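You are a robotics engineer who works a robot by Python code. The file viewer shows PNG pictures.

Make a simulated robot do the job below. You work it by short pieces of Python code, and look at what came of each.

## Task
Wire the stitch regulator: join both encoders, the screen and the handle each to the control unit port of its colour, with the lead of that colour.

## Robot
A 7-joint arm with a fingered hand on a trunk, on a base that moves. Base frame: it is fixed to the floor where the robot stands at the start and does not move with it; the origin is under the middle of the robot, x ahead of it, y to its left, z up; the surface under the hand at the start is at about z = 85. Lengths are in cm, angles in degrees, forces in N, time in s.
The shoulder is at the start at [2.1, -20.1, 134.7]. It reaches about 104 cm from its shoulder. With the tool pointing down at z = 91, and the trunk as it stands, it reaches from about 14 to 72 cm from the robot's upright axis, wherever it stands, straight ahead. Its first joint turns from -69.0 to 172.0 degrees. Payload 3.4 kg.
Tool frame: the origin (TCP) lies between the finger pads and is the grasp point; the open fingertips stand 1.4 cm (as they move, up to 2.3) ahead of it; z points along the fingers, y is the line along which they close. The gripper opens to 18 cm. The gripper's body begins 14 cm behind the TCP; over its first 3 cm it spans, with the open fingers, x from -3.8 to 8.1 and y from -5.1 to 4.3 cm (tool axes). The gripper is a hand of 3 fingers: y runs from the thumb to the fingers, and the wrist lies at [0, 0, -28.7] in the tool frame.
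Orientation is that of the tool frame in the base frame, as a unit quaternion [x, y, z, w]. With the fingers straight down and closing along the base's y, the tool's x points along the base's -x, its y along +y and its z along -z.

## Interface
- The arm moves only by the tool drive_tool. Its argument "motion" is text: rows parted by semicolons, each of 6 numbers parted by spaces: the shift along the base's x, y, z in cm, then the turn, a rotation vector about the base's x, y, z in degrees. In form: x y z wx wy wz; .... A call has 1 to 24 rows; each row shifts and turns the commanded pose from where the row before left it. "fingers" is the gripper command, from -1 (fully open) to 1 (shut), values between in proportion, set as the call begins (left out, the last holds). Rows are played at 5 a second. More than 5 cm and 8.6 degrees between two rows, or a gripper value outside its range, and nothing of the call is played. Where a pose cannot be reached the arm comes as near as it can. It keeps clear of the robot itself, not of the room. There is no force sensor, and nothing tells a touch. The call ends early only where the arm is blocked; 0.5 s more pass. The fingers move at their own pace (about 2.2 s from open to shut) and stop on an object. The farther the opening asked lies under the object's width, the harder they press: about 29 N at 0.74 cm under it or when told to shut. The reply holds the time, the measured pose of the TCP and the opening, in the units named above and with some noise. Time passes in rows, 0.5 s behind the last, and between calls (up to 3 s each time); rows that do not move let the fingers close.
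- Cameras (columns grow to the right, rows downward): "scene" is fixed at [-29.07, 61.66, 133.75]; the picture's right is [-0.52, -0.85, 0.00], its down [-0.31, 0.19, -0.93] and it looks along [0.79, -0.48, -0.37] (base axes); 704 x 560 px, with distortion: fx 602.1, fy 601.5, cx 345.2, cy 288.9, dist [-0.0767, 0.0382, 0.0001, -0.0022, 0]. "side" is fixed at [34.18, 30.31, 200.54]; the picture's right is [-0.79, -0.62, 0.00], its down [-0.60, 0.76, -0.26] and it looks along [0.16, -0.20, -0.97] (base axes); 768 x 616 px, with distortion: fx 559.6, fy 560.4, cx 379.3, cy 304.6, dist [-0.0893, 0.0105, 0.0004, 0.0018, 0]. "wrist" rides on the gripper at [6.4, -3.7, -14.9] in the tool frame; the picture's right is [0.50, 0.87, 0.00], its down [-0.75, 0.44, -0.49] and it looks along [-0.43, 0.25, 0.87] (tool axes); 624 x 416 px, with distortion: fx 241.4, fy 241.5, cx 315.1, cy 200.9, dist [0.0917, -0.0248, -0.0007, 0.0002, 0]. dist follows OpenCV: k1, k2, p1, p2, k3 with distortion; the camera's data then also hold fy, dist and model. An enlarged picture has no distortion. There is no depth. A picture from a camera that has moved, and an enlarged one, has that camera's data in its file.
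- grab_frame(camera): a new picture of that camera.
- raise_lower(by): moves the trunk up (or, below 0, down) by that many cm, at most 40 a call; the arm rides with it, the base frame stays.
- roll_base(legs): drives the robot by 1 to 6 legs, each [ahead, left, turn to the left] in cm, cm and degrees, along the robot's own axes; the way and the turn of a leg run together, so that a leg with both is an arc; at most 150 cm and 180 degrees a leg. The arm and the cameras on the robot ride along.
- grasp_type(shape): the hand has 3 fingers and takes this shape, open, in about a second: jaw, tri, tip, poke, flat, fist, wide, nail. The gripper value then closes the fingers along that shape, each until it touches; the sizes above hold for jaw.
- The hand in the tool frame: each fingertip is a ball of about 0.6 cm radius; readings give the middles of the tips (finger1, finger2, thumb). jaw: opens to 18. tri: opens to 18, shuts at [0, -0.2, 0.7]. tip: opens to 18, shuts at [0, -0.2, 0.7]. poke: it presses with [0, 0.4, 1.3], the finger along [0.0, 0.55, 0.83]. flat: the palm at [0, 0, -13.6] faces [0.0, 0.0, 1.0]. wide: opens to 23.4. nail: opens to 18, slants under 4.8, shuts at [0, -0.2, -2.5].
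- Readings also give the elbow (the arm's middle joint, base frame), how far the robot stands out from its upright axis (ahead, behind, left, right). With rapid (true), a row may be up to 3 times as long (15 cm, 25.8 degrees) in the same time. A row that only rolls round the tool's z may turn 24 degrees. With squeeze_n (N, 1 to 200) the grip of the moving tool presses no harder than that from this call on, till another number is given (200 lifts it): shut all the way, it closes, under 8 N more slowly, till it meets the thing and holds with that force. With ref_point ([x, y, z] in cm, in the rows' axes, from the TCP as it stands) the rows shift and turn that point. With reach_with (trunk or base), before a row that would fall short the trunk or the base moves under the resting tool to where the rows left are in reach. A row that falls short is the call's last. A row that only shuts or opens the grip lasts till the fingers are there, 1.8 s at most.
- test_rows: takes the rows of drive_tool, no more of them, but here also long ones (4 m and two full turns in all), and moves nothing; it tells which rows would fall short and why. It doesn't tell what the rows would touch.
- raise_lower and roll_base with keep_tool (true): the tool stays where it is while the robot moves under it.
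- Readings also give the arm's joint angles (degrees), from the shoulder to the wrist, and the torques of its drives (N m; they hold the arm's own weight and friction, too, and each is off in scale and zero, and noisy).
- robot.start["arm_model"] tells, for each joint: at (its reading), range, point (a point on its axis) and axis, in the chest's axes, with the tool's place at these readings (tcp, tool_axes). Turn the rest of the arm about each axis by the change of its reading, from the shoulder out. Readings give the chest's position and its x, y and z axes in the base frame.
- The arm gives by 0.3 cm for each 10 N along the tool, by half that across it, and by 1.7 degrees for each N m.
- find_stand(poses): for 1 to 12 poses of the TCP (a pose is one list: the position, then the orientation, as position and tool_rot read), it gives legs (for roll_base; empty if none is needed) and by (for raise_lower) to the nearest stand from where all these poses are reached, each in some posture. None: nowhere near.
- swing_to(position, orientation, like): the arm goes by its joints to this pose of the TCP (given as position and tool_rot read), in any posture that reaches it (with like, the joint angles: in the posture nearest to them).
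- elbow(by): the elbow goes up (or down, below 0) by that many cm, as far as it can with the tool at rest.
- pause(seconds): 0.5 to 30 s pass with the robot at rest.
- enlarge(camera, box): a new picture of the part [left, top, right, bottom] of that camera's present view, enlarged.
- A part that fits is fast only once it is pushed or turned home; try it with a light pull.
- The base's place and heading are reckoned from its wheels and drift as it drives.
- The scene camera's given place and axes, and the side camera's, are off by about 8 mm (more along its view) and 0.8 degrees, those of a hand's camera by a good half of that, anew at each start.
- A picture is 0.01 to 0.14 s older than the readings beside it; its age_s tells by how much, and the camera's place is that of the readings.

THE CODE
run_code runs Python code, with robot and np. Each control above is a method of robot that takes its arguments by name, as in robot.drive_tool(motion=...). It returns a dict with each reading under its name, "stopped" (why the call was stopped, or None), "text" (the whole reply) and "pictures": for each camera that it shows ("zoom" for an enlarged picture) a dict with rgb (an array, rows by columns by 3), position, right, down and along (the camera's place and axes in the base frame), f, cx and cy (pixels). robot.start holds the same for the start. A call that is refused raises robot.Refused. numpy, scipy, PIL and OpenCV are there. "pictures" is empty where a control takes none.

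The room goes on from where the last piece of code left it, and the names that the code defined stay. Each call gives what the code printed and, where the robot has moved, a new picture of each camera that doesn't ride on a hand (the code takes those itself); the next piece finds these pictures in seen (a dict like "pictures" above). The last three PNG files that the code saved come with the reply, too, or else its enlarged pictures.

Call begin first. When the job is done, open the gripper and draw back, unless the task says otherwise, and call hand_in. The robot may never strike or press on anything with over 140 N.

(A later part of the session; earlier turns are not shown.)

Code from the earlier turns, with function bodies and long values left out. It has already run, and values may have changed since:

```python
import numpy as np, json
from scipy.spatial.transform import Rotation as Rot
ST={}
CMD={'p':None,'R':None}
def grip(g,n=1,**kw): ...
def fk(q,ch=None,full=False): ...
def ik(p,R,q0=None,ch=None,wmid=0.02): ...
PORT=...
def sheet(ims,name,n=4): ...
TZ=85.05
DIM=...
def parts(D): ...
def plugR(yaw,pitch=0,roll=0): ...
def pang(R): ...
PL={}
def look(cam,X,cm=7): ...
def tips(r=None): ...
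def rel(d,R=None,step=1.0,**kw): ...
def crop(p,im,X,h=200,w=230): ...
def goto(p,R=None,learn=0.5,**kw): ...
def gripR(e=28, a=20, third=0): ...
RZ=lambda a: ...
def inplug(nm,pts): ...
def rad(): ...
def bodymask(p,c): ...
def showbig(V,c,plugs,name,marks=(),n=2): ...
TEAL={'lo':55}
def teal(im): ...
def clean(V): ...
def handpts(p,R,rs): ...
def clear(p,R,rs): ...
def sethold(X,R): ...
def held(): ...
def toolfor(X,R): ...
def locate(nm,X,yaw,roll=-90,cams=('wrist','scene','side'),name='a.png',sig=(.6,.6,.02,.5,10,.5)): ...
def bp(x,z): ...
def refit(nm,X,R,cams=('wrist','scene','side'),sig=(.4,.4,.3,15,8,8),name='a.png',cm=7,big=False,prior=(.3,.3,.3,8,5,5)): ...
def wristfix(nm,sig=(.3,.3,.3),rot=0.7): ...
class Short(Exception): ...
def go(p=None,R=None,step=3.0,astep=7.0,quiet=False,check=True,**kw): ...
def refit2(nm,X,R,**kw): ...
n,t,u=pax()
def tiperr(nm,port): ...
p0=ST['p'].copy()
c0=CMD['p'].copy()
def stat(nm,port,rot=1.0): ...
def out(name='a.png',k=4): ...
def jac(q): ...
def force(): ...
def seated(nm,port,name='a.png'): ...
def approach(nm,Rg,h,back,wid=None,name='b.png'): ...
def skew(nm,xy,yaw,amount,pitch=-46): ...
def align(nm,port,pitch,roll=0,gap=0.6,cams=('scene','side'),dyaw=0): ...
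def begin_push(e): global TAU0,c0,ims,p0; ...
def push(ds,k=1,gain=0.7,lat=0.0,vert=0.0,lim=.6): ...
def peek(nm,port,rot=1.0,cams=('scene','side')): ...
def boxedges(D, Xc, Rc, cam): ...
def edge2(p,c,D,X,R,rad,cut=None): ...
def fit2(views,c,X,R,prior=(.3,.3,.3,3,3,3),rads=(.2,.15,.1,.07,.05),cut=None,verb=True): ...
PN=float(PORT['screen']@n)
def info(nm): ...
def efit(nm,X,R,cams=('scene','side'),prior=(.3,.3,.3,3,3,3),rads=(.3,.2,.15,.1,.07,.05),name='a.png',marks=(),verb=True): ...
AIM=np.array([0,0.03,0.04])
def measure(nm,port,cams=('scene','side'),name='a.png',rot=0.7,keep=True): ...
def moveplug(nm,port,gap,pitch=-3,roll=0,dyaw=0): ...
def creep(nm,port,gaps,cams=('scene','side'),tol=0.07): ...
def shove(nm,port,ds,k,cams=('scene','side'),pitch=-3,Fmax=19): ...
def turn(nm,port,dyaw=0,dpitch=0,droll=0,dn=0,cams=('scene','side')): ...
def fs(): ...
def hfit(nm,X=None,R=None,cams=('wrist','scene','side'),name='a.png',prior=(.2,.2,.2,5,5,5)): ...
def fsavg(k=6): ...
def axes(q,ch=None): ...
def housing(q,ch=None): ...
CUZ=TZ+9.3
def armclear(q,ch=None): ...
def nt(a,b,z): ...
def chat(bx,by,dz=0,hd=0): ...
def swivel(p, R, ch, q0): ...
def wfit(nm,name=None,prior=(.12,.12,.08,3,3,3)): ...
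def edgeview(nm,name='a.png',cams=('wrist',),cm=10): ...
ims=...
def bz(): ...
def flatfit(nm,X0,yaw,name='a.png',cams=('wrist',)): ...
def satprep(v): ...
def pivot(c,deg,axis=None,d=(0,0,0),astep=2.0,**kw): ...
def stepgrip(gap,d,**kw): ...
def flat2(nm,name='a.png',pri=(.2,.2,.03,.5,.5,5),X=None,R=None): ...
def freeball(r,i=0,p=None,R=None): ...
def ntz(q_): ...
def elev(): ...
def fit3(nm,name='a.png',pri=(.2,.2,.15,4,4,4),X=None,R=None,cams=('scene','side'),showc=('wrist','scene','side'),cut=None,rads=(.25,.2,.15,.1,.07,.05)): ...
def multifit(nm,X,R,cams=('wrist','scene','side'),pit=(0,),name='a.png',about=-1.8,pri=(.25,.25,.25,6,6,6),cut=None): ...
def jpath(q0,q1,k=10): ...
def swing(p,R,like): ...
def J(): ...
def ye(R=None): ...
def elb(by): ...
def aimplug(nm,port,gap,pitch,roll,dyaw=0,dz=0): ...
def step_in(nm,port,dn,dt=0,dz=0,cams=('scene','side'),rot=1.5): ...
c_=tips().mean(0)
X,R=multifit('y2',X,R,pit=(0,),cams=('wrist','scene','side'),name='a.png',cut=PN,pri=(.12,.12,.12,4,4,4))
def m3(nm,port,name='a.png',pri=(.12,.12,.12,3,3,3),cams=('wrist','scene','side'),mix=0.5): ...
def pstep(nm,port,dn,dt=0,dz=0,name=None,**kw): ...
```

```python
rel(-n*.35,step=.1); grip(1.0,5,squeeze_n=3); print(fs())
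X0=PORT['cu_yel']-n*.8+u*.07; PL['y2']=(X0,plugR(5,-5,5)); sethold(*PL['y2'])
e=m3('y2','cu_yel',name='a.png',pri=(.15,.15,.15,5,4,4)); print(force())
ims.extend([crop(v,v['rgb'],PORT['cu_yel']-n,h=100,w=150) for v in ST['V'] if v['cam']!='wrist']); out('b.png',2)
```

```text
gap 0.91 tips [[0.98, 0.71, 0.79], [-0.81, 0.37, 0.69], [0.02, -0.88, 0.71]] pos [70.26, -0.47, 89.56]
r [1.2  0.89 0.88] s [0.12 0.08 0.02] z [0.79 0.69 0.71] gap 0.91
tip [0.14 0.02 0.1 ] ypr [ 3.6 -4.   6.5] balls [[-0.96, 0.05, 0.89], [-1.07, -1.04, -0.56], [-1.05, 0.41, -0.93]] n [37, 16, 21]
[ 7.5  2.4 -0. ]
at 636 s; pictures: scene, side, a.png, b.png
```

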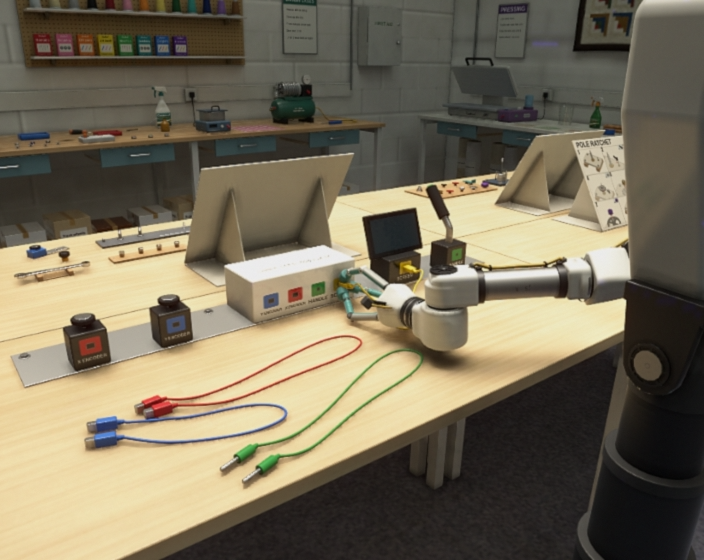

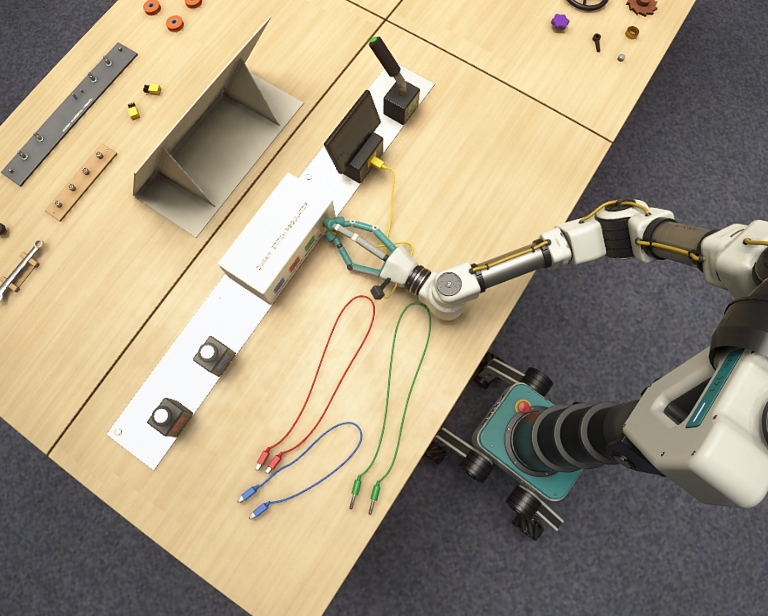

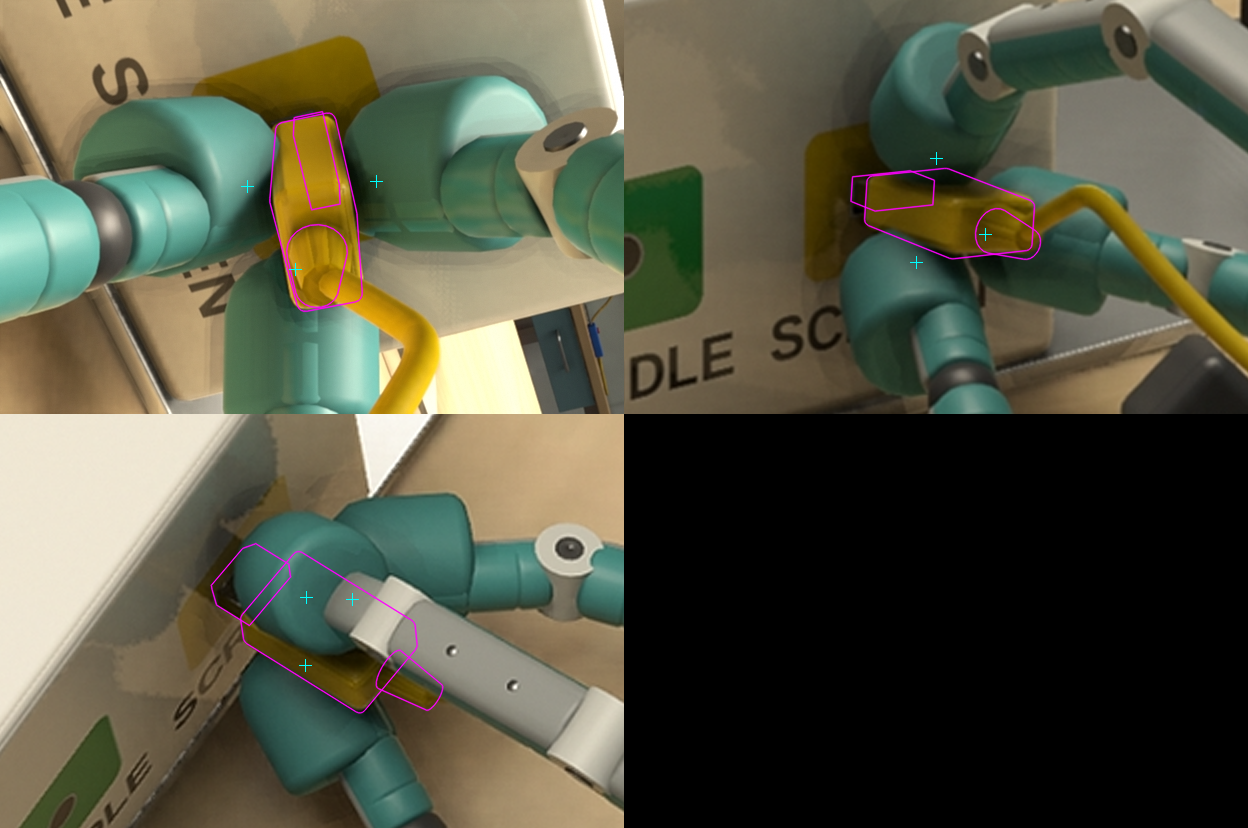

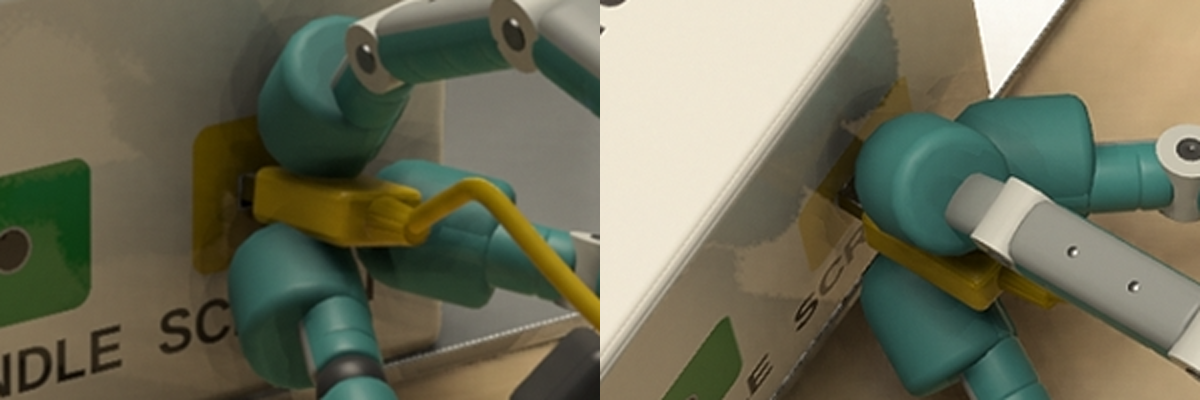

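```python
grip(1.0,3,squeeze_n=6)
rel(-n*1.2,step=.15); rel(-n*2+u*1.5,step=.5); print(fs())
X,R=multifit('y2',*held(),pit=(0,),cams=('wrist','scene','side'),name='a.png'); sethold(X,R)
for yaw in (5,-10,-25):
    for e_ in (40,48):
        Rt=RZ(yaw)*gripR(e_,0,0); qq,er=ik(nt(PN-9,-6,TZ+2.5),Rt,np.r_[J()[:4],150,60,-60]); print(yaw,e_,qq.round(),round(er,2),'c %.1f'%armclear(qq),fk(qq,full=True)[2][3].round())
print(J())
```

```text
gap 0.88 tips [[1.09, 0.7, 0.64], [-0.81, 0.37, 0.69], [-0.03, -0.93, 0.55]] pos [70.28, -0.49, 89.55]
r [1.19 0.83 0.89] s [0.08 0.16 0.03] z [0.87 0.67 0.75] gap 0.86
0 [-3.76 -6.26 -3.09] [ 2.  -3.5 10.5] 82
tips in plug [[-0.93, 0.02, 0.74], [-1.12, -1.15, -0.67], [-1.09, 0.22, -1.07]] tool z in plug [ 1.     0.027 -0.014]
5 40 [   2.  -23.    1.  103.  164.   55. -131.] 1.72 c 16.3 [  6.  -5. 100.]
5 48 [   7.  -23.    3.  103.  164.   66. -133.] 0.65 c 18.9 [  9.  -5. 100.]
-10 40 [ 12.  -2. -25. 101. 155.  71. -85.] 0.0 c 15.3 [ 13. -17.  98.]
-10 48 [ 14.  -6. -19.  99. 159.  77. -93.] 0.0 c 18.4 [ 14. -15.  99.]
-25 40 [ 17.  -7. -29.  94. 143.  81. -69.] 0.0 c 15.1 [ 16. -14. 100.]
-25 48 [ 19.  -9. -23.  94. 148.  85. -76.] 0.0 c 18.1 [ 17. -12. 100.]
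[ 28.   22.9 -65.7  96.6 128.2  57.9 -41.8]
at 640 s; pictures: scene, side, a.png
```

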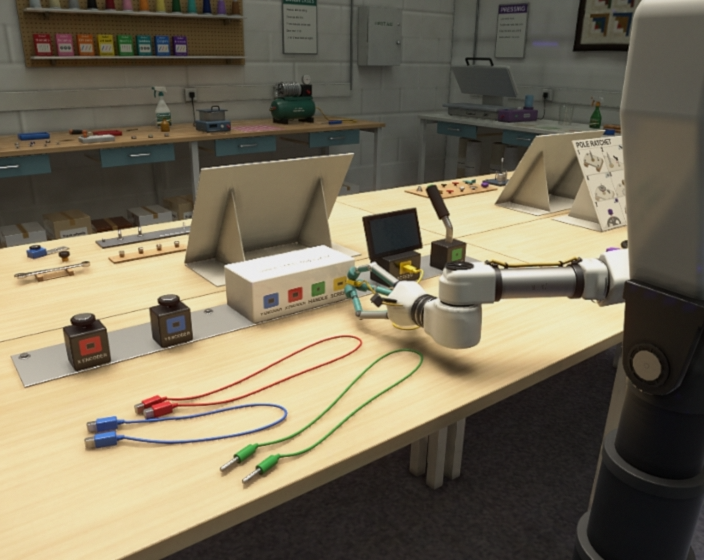

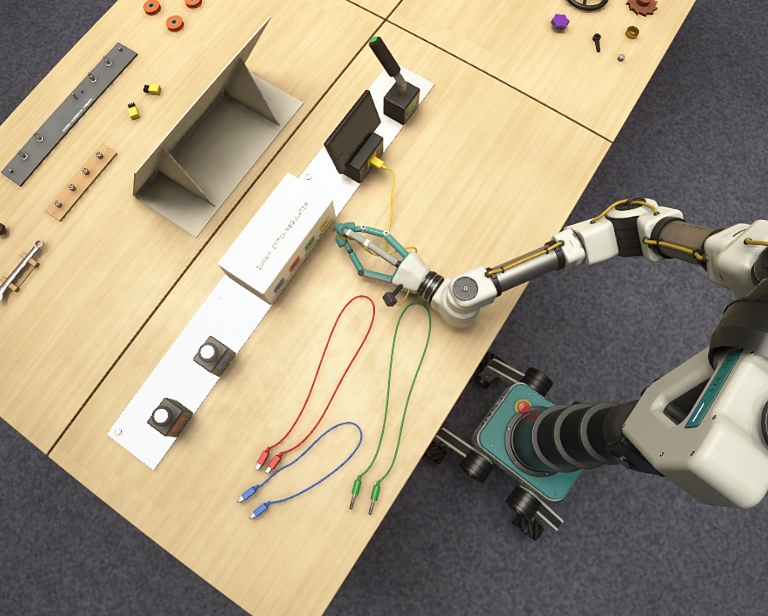

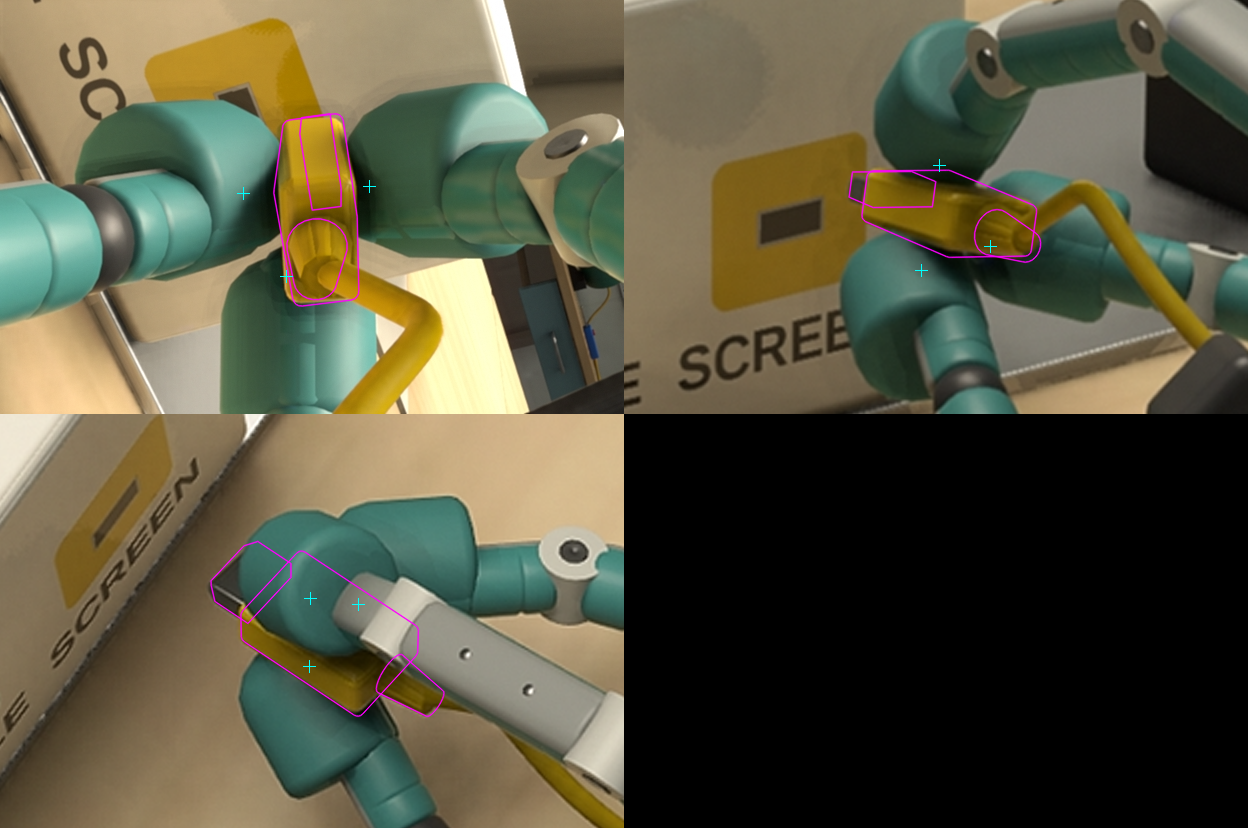

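```python
goto(nt(PN-9,-8,TZ+8),RZ(-8)*gripR(20,0,0),astep=4,step=2); print(J().round(),ST['r']['elbow'])
goto(nt(PN-9,-8,TZ+5),RZ(-22)*gripR(43,0,0),astep=4,step=2); print(J().round(),ST['r']['elbow'],fs())
X,R=multifit('y2',*held(),pit=(0,),cams=('wrist','scene','side'),name='a.png'); sethold(X,R)
def lowest(nm,X=None,R=None):
    if X is None: X,R=PL[nm]
    return (X+R.apply(np.vstack(parts(DIM[nm[0]]))))[:,2].min()-TZ
print(lowest('y2'),clear(ST['p'],ST['R'],rad()))
```

```text
[ 27.  20. -57. 107. 149.  76. -51.] [20.49, -30.75, 103.27]
[ 27.   5. -39.  98. 160.  91. -64.] [21.62, -21.83, 101.91] r [1.19 0.83 0.99] s [ 0.08  0.16 -0.03] z [0.87 0.67 0.73] gap 0.81
0 [-7.42 -8.63 -4.78] [-24.6 -42.5  22.3] 77
tips in plug [[-0.85, -0.05, 0.58], [-1.05, -1.28, -0.77], [-1.04, 0.08, -1.35]] tool z in plug [ 1.     0.024 -0.02 ]
3.6880049407629514 balls [5.   3.83 3.77] knuckles [13.63  6.96  6.91] cam 16.0 wrist 16.8
at 644 s; pictures: scene, side, a.png
```

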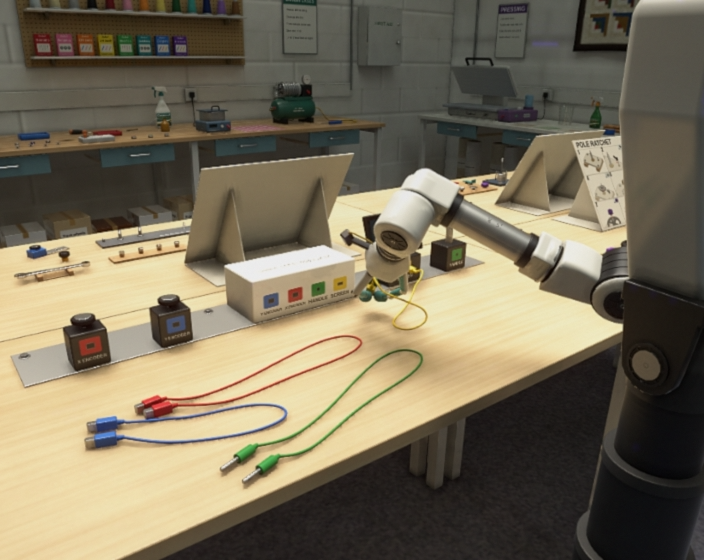

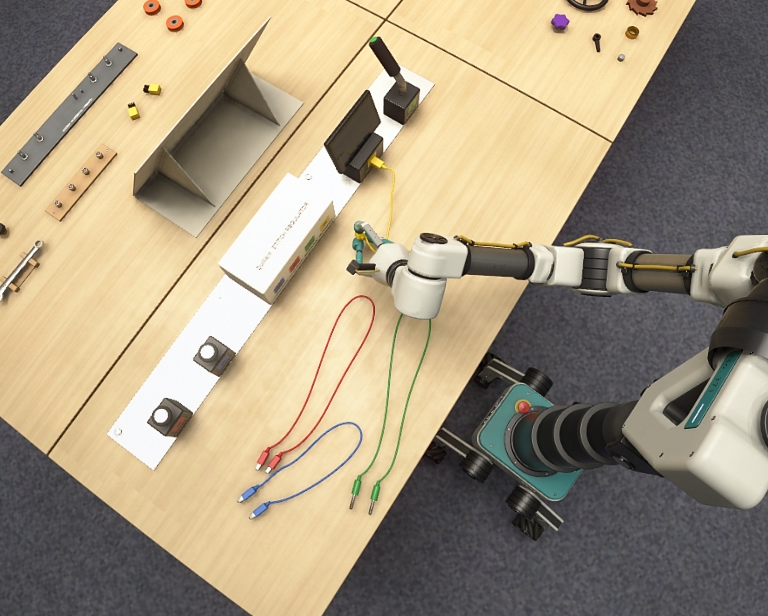

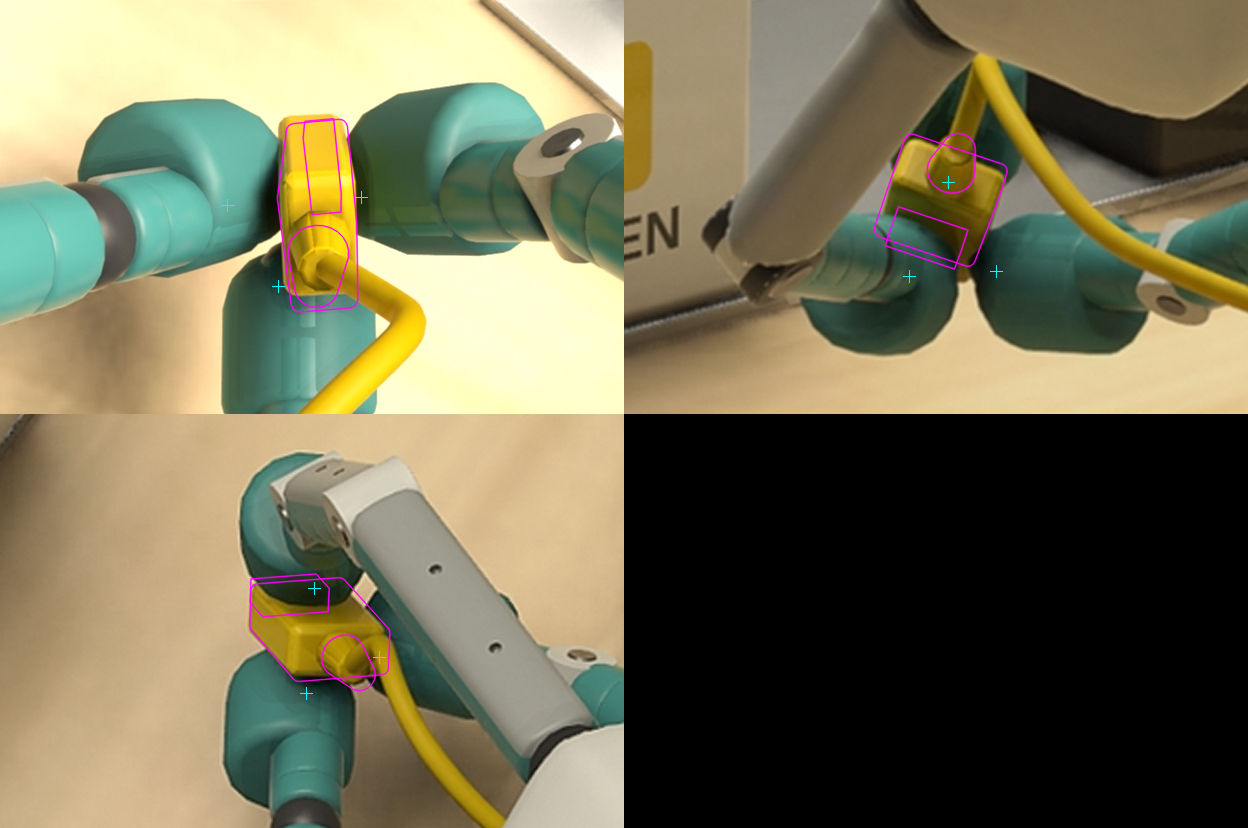

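```python
rel(-u*3.0,step=.4); X,R=multifit('y2',*held(),pit=(0,),cams=('scene','side'),name=None); sethold(X,R); lo=lowest('y2'); print(lo)
rel(-u*(lo-.22),step=.15)
stepgrip(1.45,np.zeros(3),squeeze_n=200)
X,R=held(); R1=plugR(pang(R)[0],-40,0)
X,R=multifit('y2',X-u*.25,R1,pit=(0,5),cams=('wrist','scene','side'),name='a.png',pri=(.3,.3,.3,10,6,6)); sethold(X,R); print(lowest('y2'))
```

```text
0 [-7.35 -8.59 -8.08] [-22.9 -45.3  29.8] 46
tips in plug [[-0.88, 0.03, 0.72], [-0.96, -1.24, -0.46], [-0.96, -0.05, -1.22]] tool z in plug [0.999 0.026 0.03 ]
0.32939876665585643
r [1.37 1.42 1.35] s [-0.04  0.01  0.  ] z [0.71 0.72 0.66] gap 1.64 [-7.2  7.3  3.6]
    balls n,t,z [[-7.7, -8.65, -6.95], [-9.54, -9.14, -8.49], [-8.47, -7.0, -8.42]]
0 [-7.11 -8.27 -8.35] [-17.5 -42.   11.8] 103
5 [-7.11 -8.29 -8.37] [-19.6 -42.4  10.1] 112
tips in plug [[-1.25, -0.42, 0.87], [-1.3, -1.99, -1.01], [-1.28, 0.39, -1.32]] tool z in plug [ 0.999 -0.033 -0.004]
0.17421135143581523
at 648 s; pictures: scene, side, a.png
```

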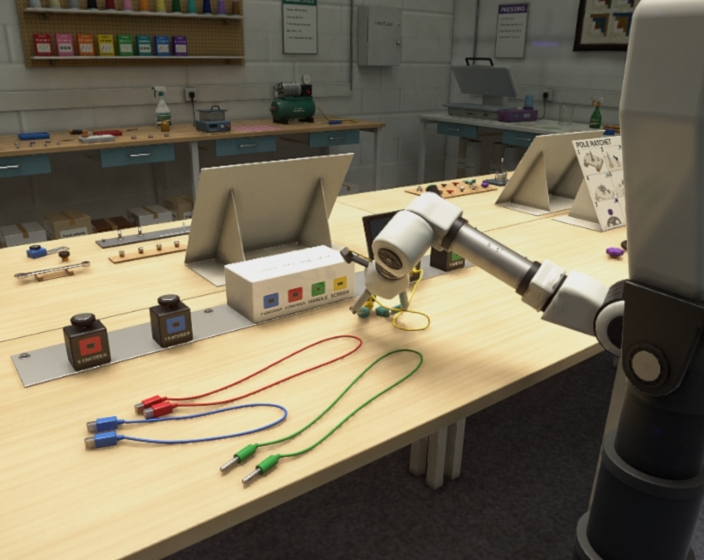

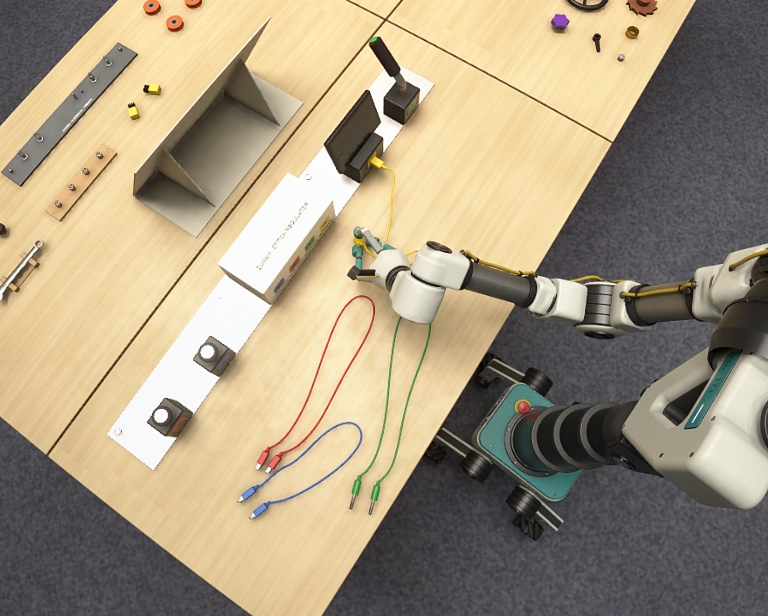

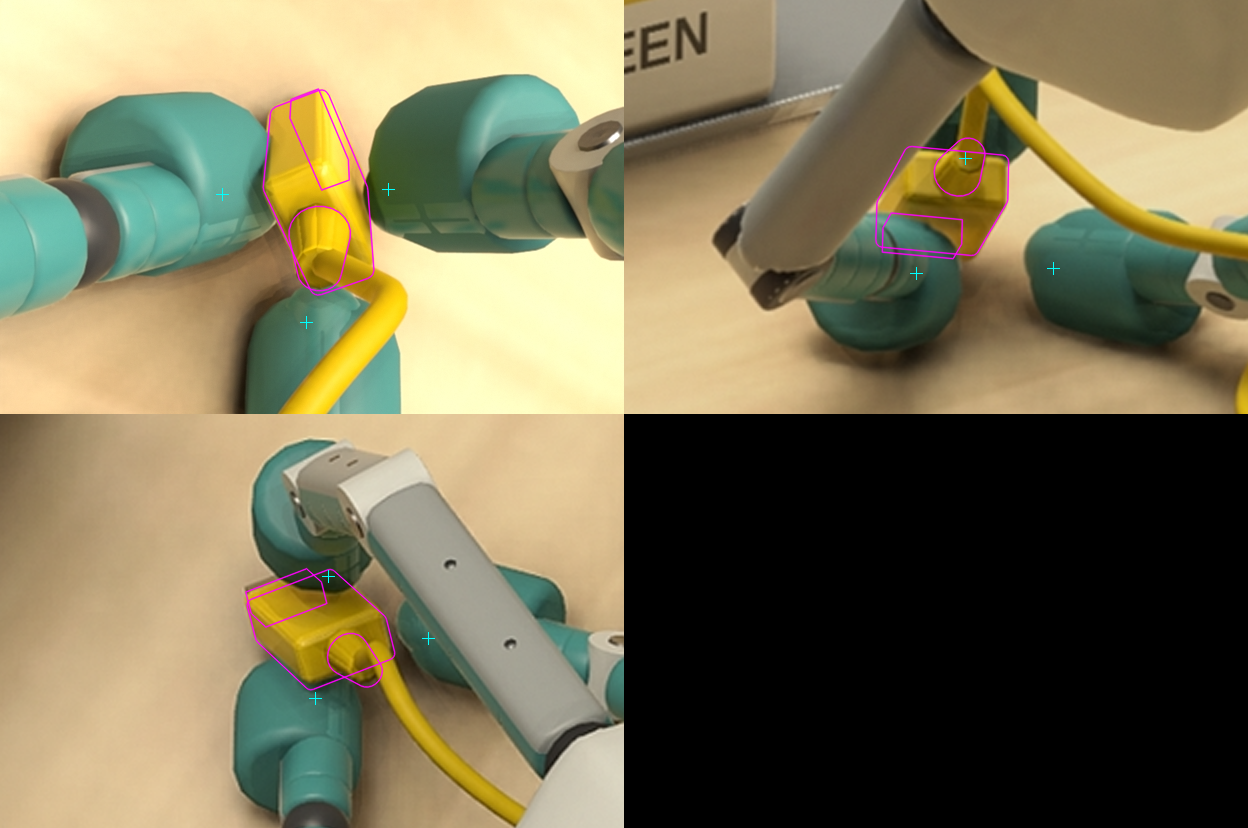

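```python
az=ST['R'].apply([0,0,1]); left=np.cross(u,az); left/=np.linalg.norm(left)
rel(-az*.8+left*.35,step=.12)
X,R=multifit('y2',X,R,pit=(0,5),cams=('wrist','scene','side'),name='a.png',pri=(.3,.3,.3,10,6,6)); sethold(X,R); print(lowest('y2'))
```

```text
0 [-7.03 -7.87 -8.36] [-16.3 -44.7  11.8] 106
5 [-7.02 -7.87 -8.37] [-16.2 -44.8  12.1] 108
tips in plug [[-2.04, -0.4, 1.01], [-2.05, -1.96, -0.88], [-1.94, 0.42, -1.18]] tool z in plug [ 0.997 -0.067  0.044]
0.14100080212428168
at 650 s; pictures: scene, side, a.png
```

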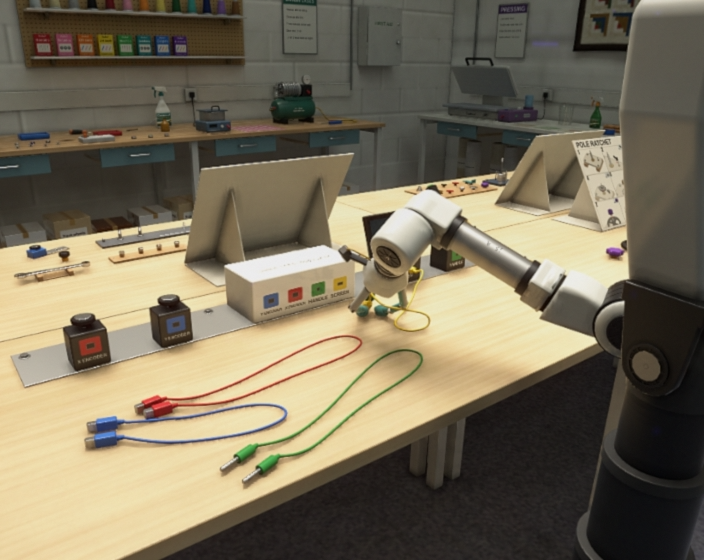

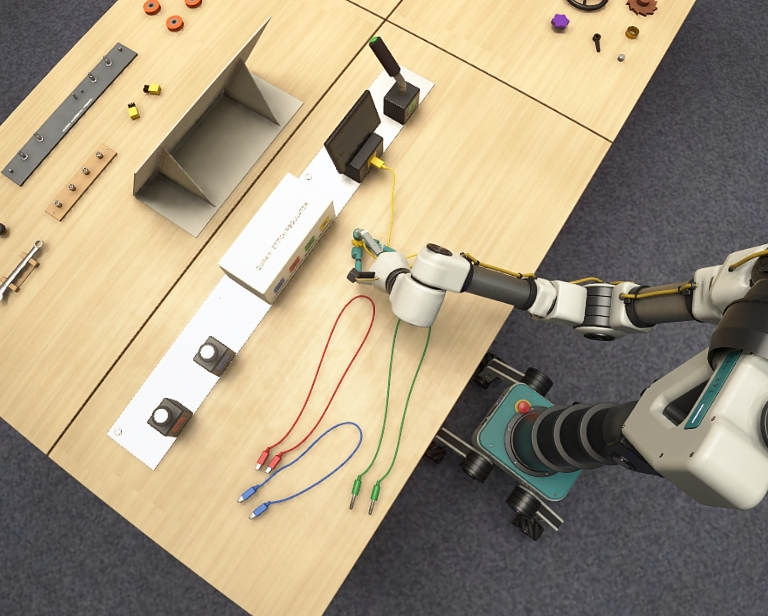

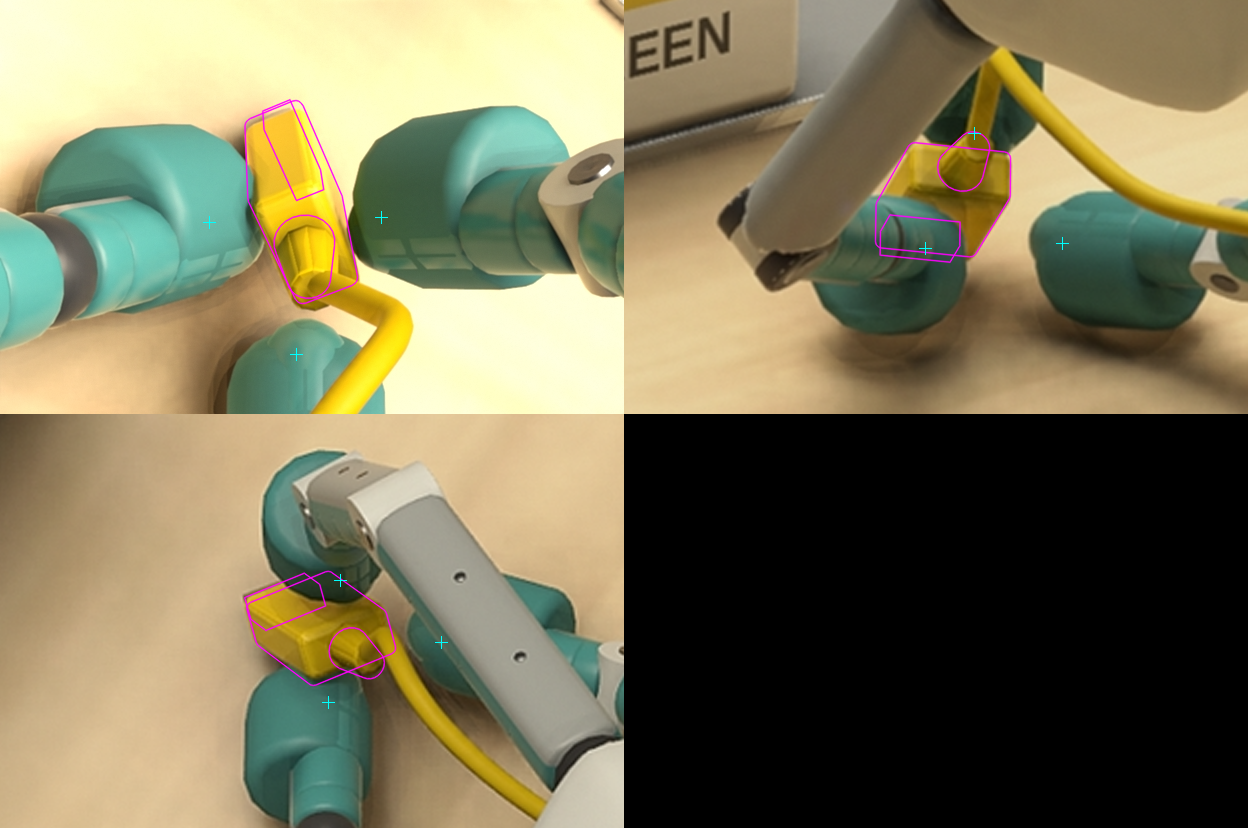

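```python
rel(-az*.55+left*.15,step=.12)
X,R=multifit('y2',X,R,pit=(0,),cams=('wrist','scene','side'),name=None,pri=(.2,.2,.2,5,4,4))
b=-inplug('y2',tips())[:,0].mean(); print(b)
rel(-az*(2.92-b),step=.12)
grip(1.0,6,squeeze_n=3); print(fs())
X,R=multifit('y2',X,R,pit=(0,-6,6),cams=('wrist','scene','side'),name='a.png',pri=(.3,.3,.3,10,6,8)); sethold(X,R); print(lowest('y2'))
```

```text
0 [-7.01 -7.72 -8.4 ] [-13.7 -45.9  15.3] 116
tips in plug [[-2.41, -0.3, 0.96], [-2.41, -1.9, -0.9], [-2.23, 0.46, -1.24]] tool z in plug [ 0.993 -0.092  0.073]
2.3471864582212736
gap 0.01 tips [[0.77, 0.51, 0.84], [-0.14, 0.12, 0.9], [0.03, -0.73, 0.9]] pos [62.96, -1.42, 88.1]
r [0.92 0.18 0.73] s [ 0.06 -0.03  0.03] z [0.84 0.9  0.9 ] gap 0.01
0 [-7.   -7.48 -8.48] [-10.9 -56.1   5. ] 31
-6 [-6.72 -7.51 -8.71] [ -4.3 -50.9   0.3] 28
6 [-6.6  -7.81 -8.1 ] [-19.5 -34.1   0.5] 35
tips in plug [[-2.88, -0.66, 0.41], [-2.98, -0.76, -0.57], [-2.99, 0.07, -0.84]] tool z in plug [ 0.987 -0.035 -0.155]
0.5920363838854001
at 654 s; pictures: scene, side, a.png
```

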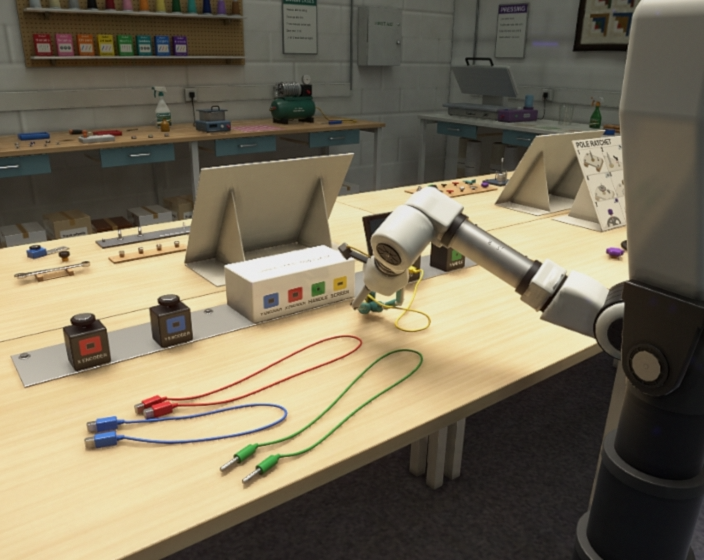

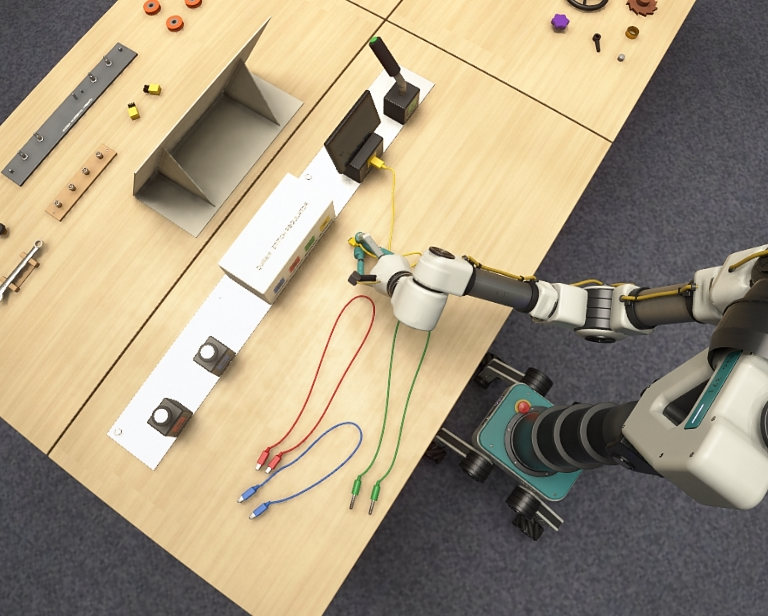

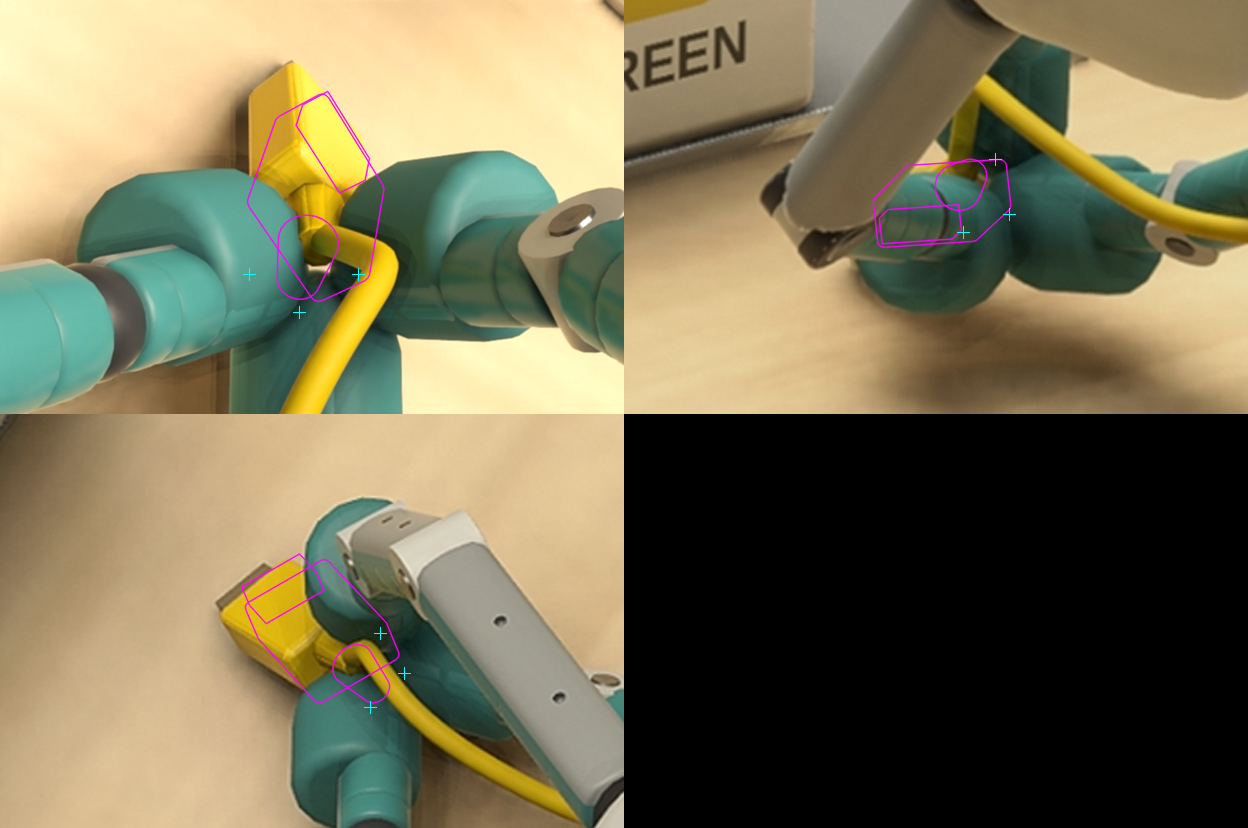

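```python
X0=nt(-6.7+PN,-7.3,CUZ-8.5)
X,R=refit('y2',X0,plugR(-12,-35,5),cams=('wrist','side'),sig=(.4,.4,.2,8,8,8),name=None)
X,R=multifit('y2',X,R,pit=(0,),cams=('wrist','side','scene'),name='a.png',pri=(.2,.2,.2,5,5,5)); sethold(X,R); print(lowest('y2'))
```

```text
X [66.912 -1.766 85.696] ypr [ -5.939 -37.333   4.185] {} n [37, 34] rms 0.021 sd [0.024 0.028 0.047 1.121 1.426 1.524]
0 [-6.05 -7.6  -8.63] [-10.8 -39.   -0.8] 114
tips in plug [[-3.67, -0.68, 0.22], [-3.68, -0.67, -0.77], [-3.58, 0.18, -0.94]] tool z in plug [ 0.987 -0.142 -0.08 ]
0.006367858442629881
at 654 s; pictures: a.png
```

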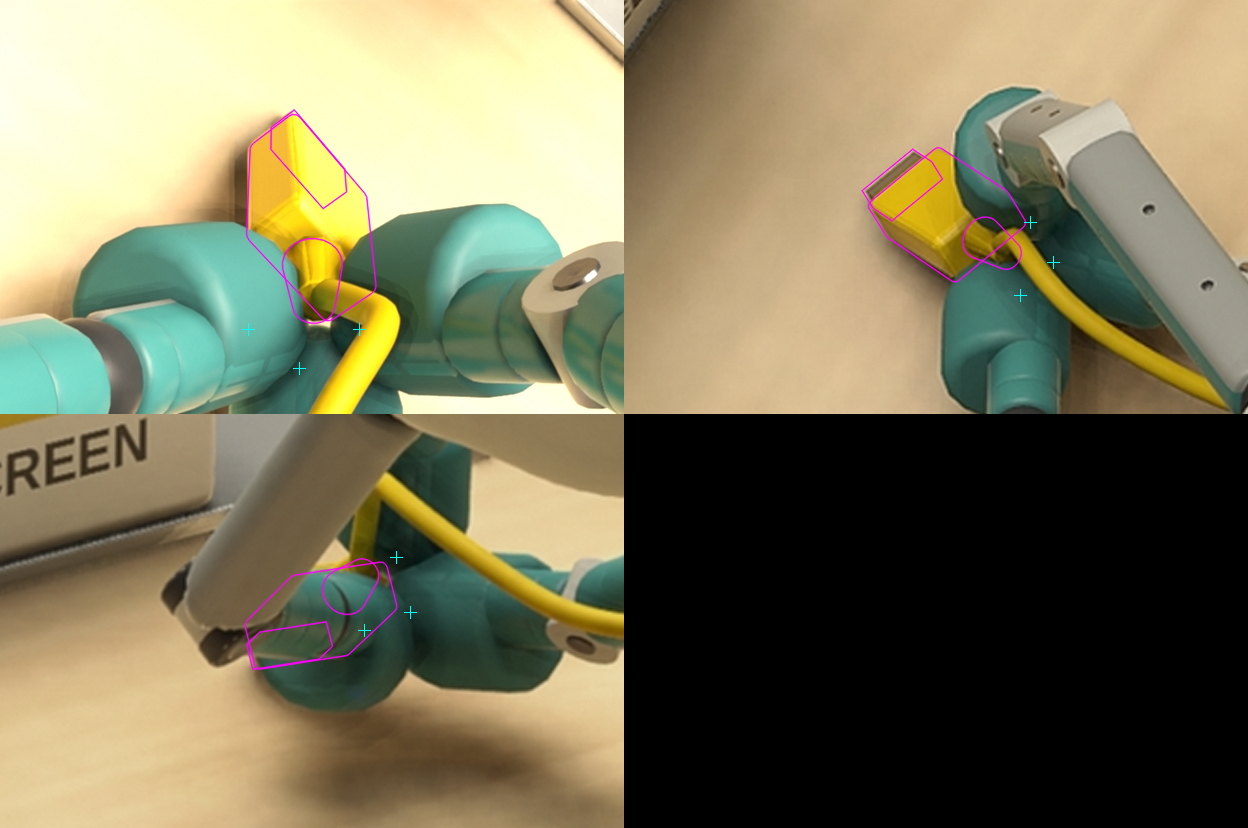

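```python
print(DIM)
stepgrip(0.62,np.zeros(3),squeeze_n=200)
c_=ST['p']+ST['R'].apply([0,0,.7])
pivot(c_,25,axis=az,d=left*.25,astep=5); print(fs())
X,R=multifit('y2',X,R,pit=(0,4),cams=('wrist','side','scene'),name='a.png',pri=(.2,.2,.2,5,5,5)); sethold(X,R); print(lowest('y2'))
```

```text
{'y': {'L': 2.72, 'W': 1.8, 'T': 0.91, 'S': 0.95, 'w': 1.25, 't': 0.45, 'rr': 0.12, 'RL': 1.0, 'r1': 0.4, 'r2': 0.27}, 'b': {'L': 2.71, 'W': 1.57, 'T': 1.23, 'S': 1.32, 'w': 1.2, 't': 0.8, 'rr': 0.12, 'RL': 1.0, 'r1': 0.4, 'r2': 0.27}, 'g': {'L': 2.8, 'W': 1.38, 'T': 1.38, 'S': 2.95, 'w': 0.58, 't': 0.58, 'rr': 0.1, 'RL': 1.0, 'r1': 0.4, 'r2': 0.27, 'round': True}, 'r': {'L': 2.71, 'W': 1.57, 'T': 1.23, 'S': 1.32, 'w': 1.2, 't': 0.8, 'rr': 0.12, 'RL': 1.0, 'r1': 0.4, 'r2': 0.27}}
r [0.95 0.92 0.82] s [-0.    0.05 -0.01] z [0.69 0.68 0.84] gap 0.56 [-9.7  7.7  4.8]
    balls n,t,z [[-8.9, -7.42, -6.03], [-10.13, -7.66, -7.08], [-9.31, -6.43, -7.13]]
r [0.95 0.92 0.82] s [-0.    0.05 -0.01] z [0.69 0.68 0.84] gap 0.56
0 [-5.81 -7.44 -8.76] [ -8.  -32.3   2.6] 20
4 [-5.6  -7.37 -8.49] [ -5.7 -25.8   2.3] 38
tips in plug [[-3.98, -0.85, 0.72], [-4.46, -0.68, -0.84], [-3.79, 0.43, -0.12]] tool z in plug [ 0.927 -0.221 -0.303]
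0.25923824959960484
at 657 s; pictures: scene, side, a.png
```

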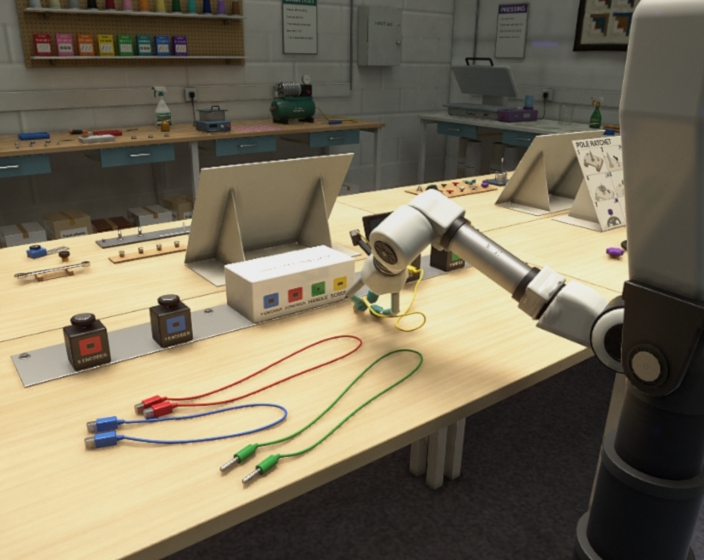

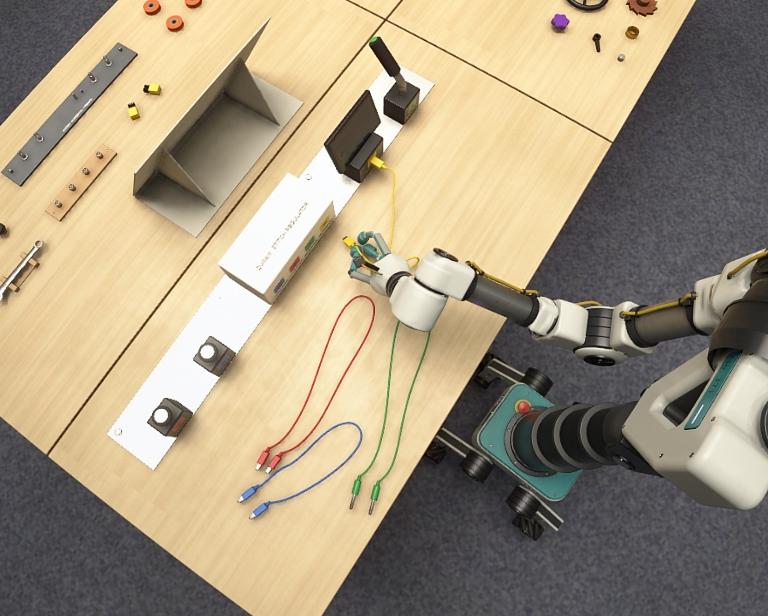

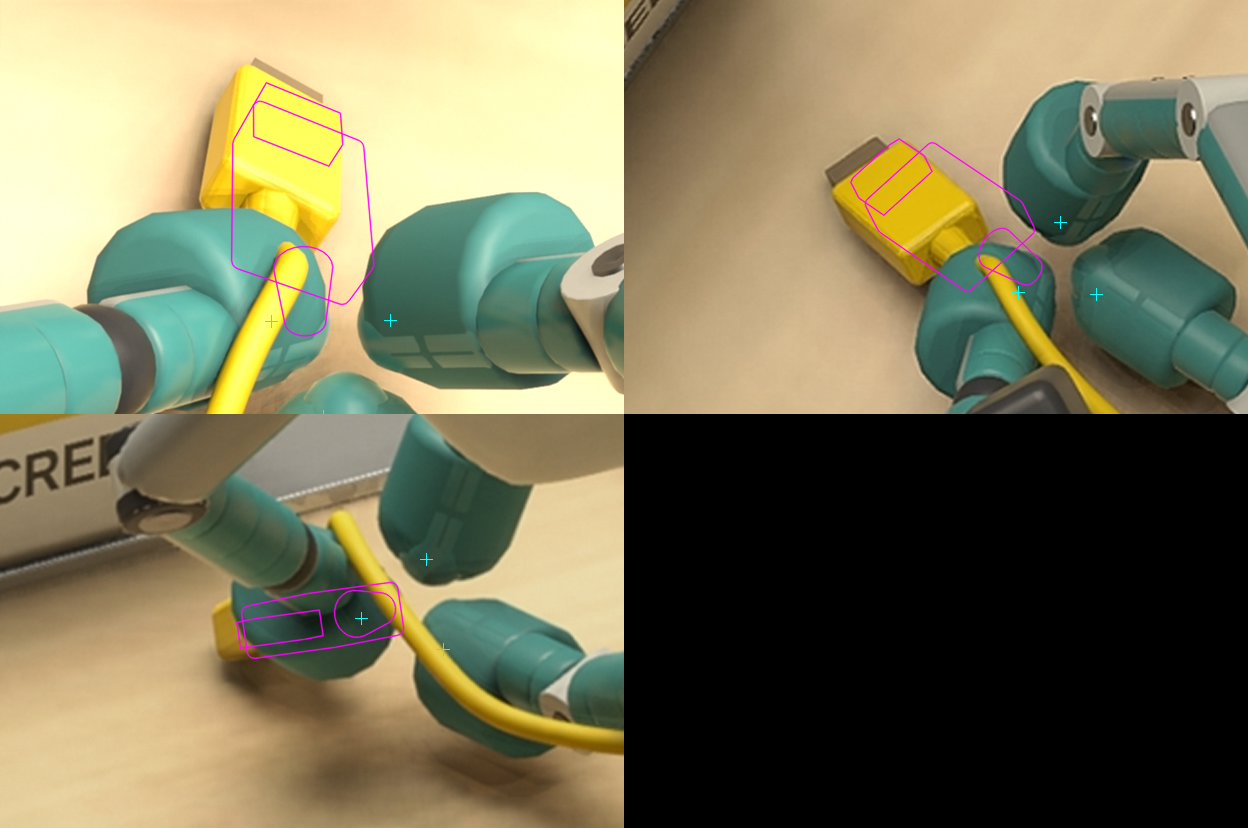

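```python
c_=ST['p']+ST['R'].apply([0,0,.7])
pivot(c_,-25,axis=az,d=-u*.6,astep=5)
stepgrip(2.4,left*.2,squeeze_n=200); stepgrip(3.6,left*.3+u*.3)
V=[look(k,nt(PN-7,-7.5,TZ+1),12) for k in('wrist','side','scene')]; sheet([v['rgb'] for v in V],'a.png',2)
```

```text
r [1.87 1.84 1.86] s [ 0.   -0.05  0.04] z [0.75 0.74 0.68] gap 2.50 [-8.5  8.7  4.2]
    balls n,t,z [[-8.18, -7.42, -5.94], [-10.59, -8.01, -7.94], [-9.17, -5.09, -7.92]]
r [2.43 2.42 2.53] s [-0.07  0.11  0.  ] z [0.72 0.71 0.66] gap 3.68 [-8.   8.6  4.5]
    balls n,t,z [[-7.64, -7.21, -5.35], [-10.88, -7.93, -8.07], [-8.96, -4.15, -8.02]]
at 660 s; pictures: scene, side, a.png
```

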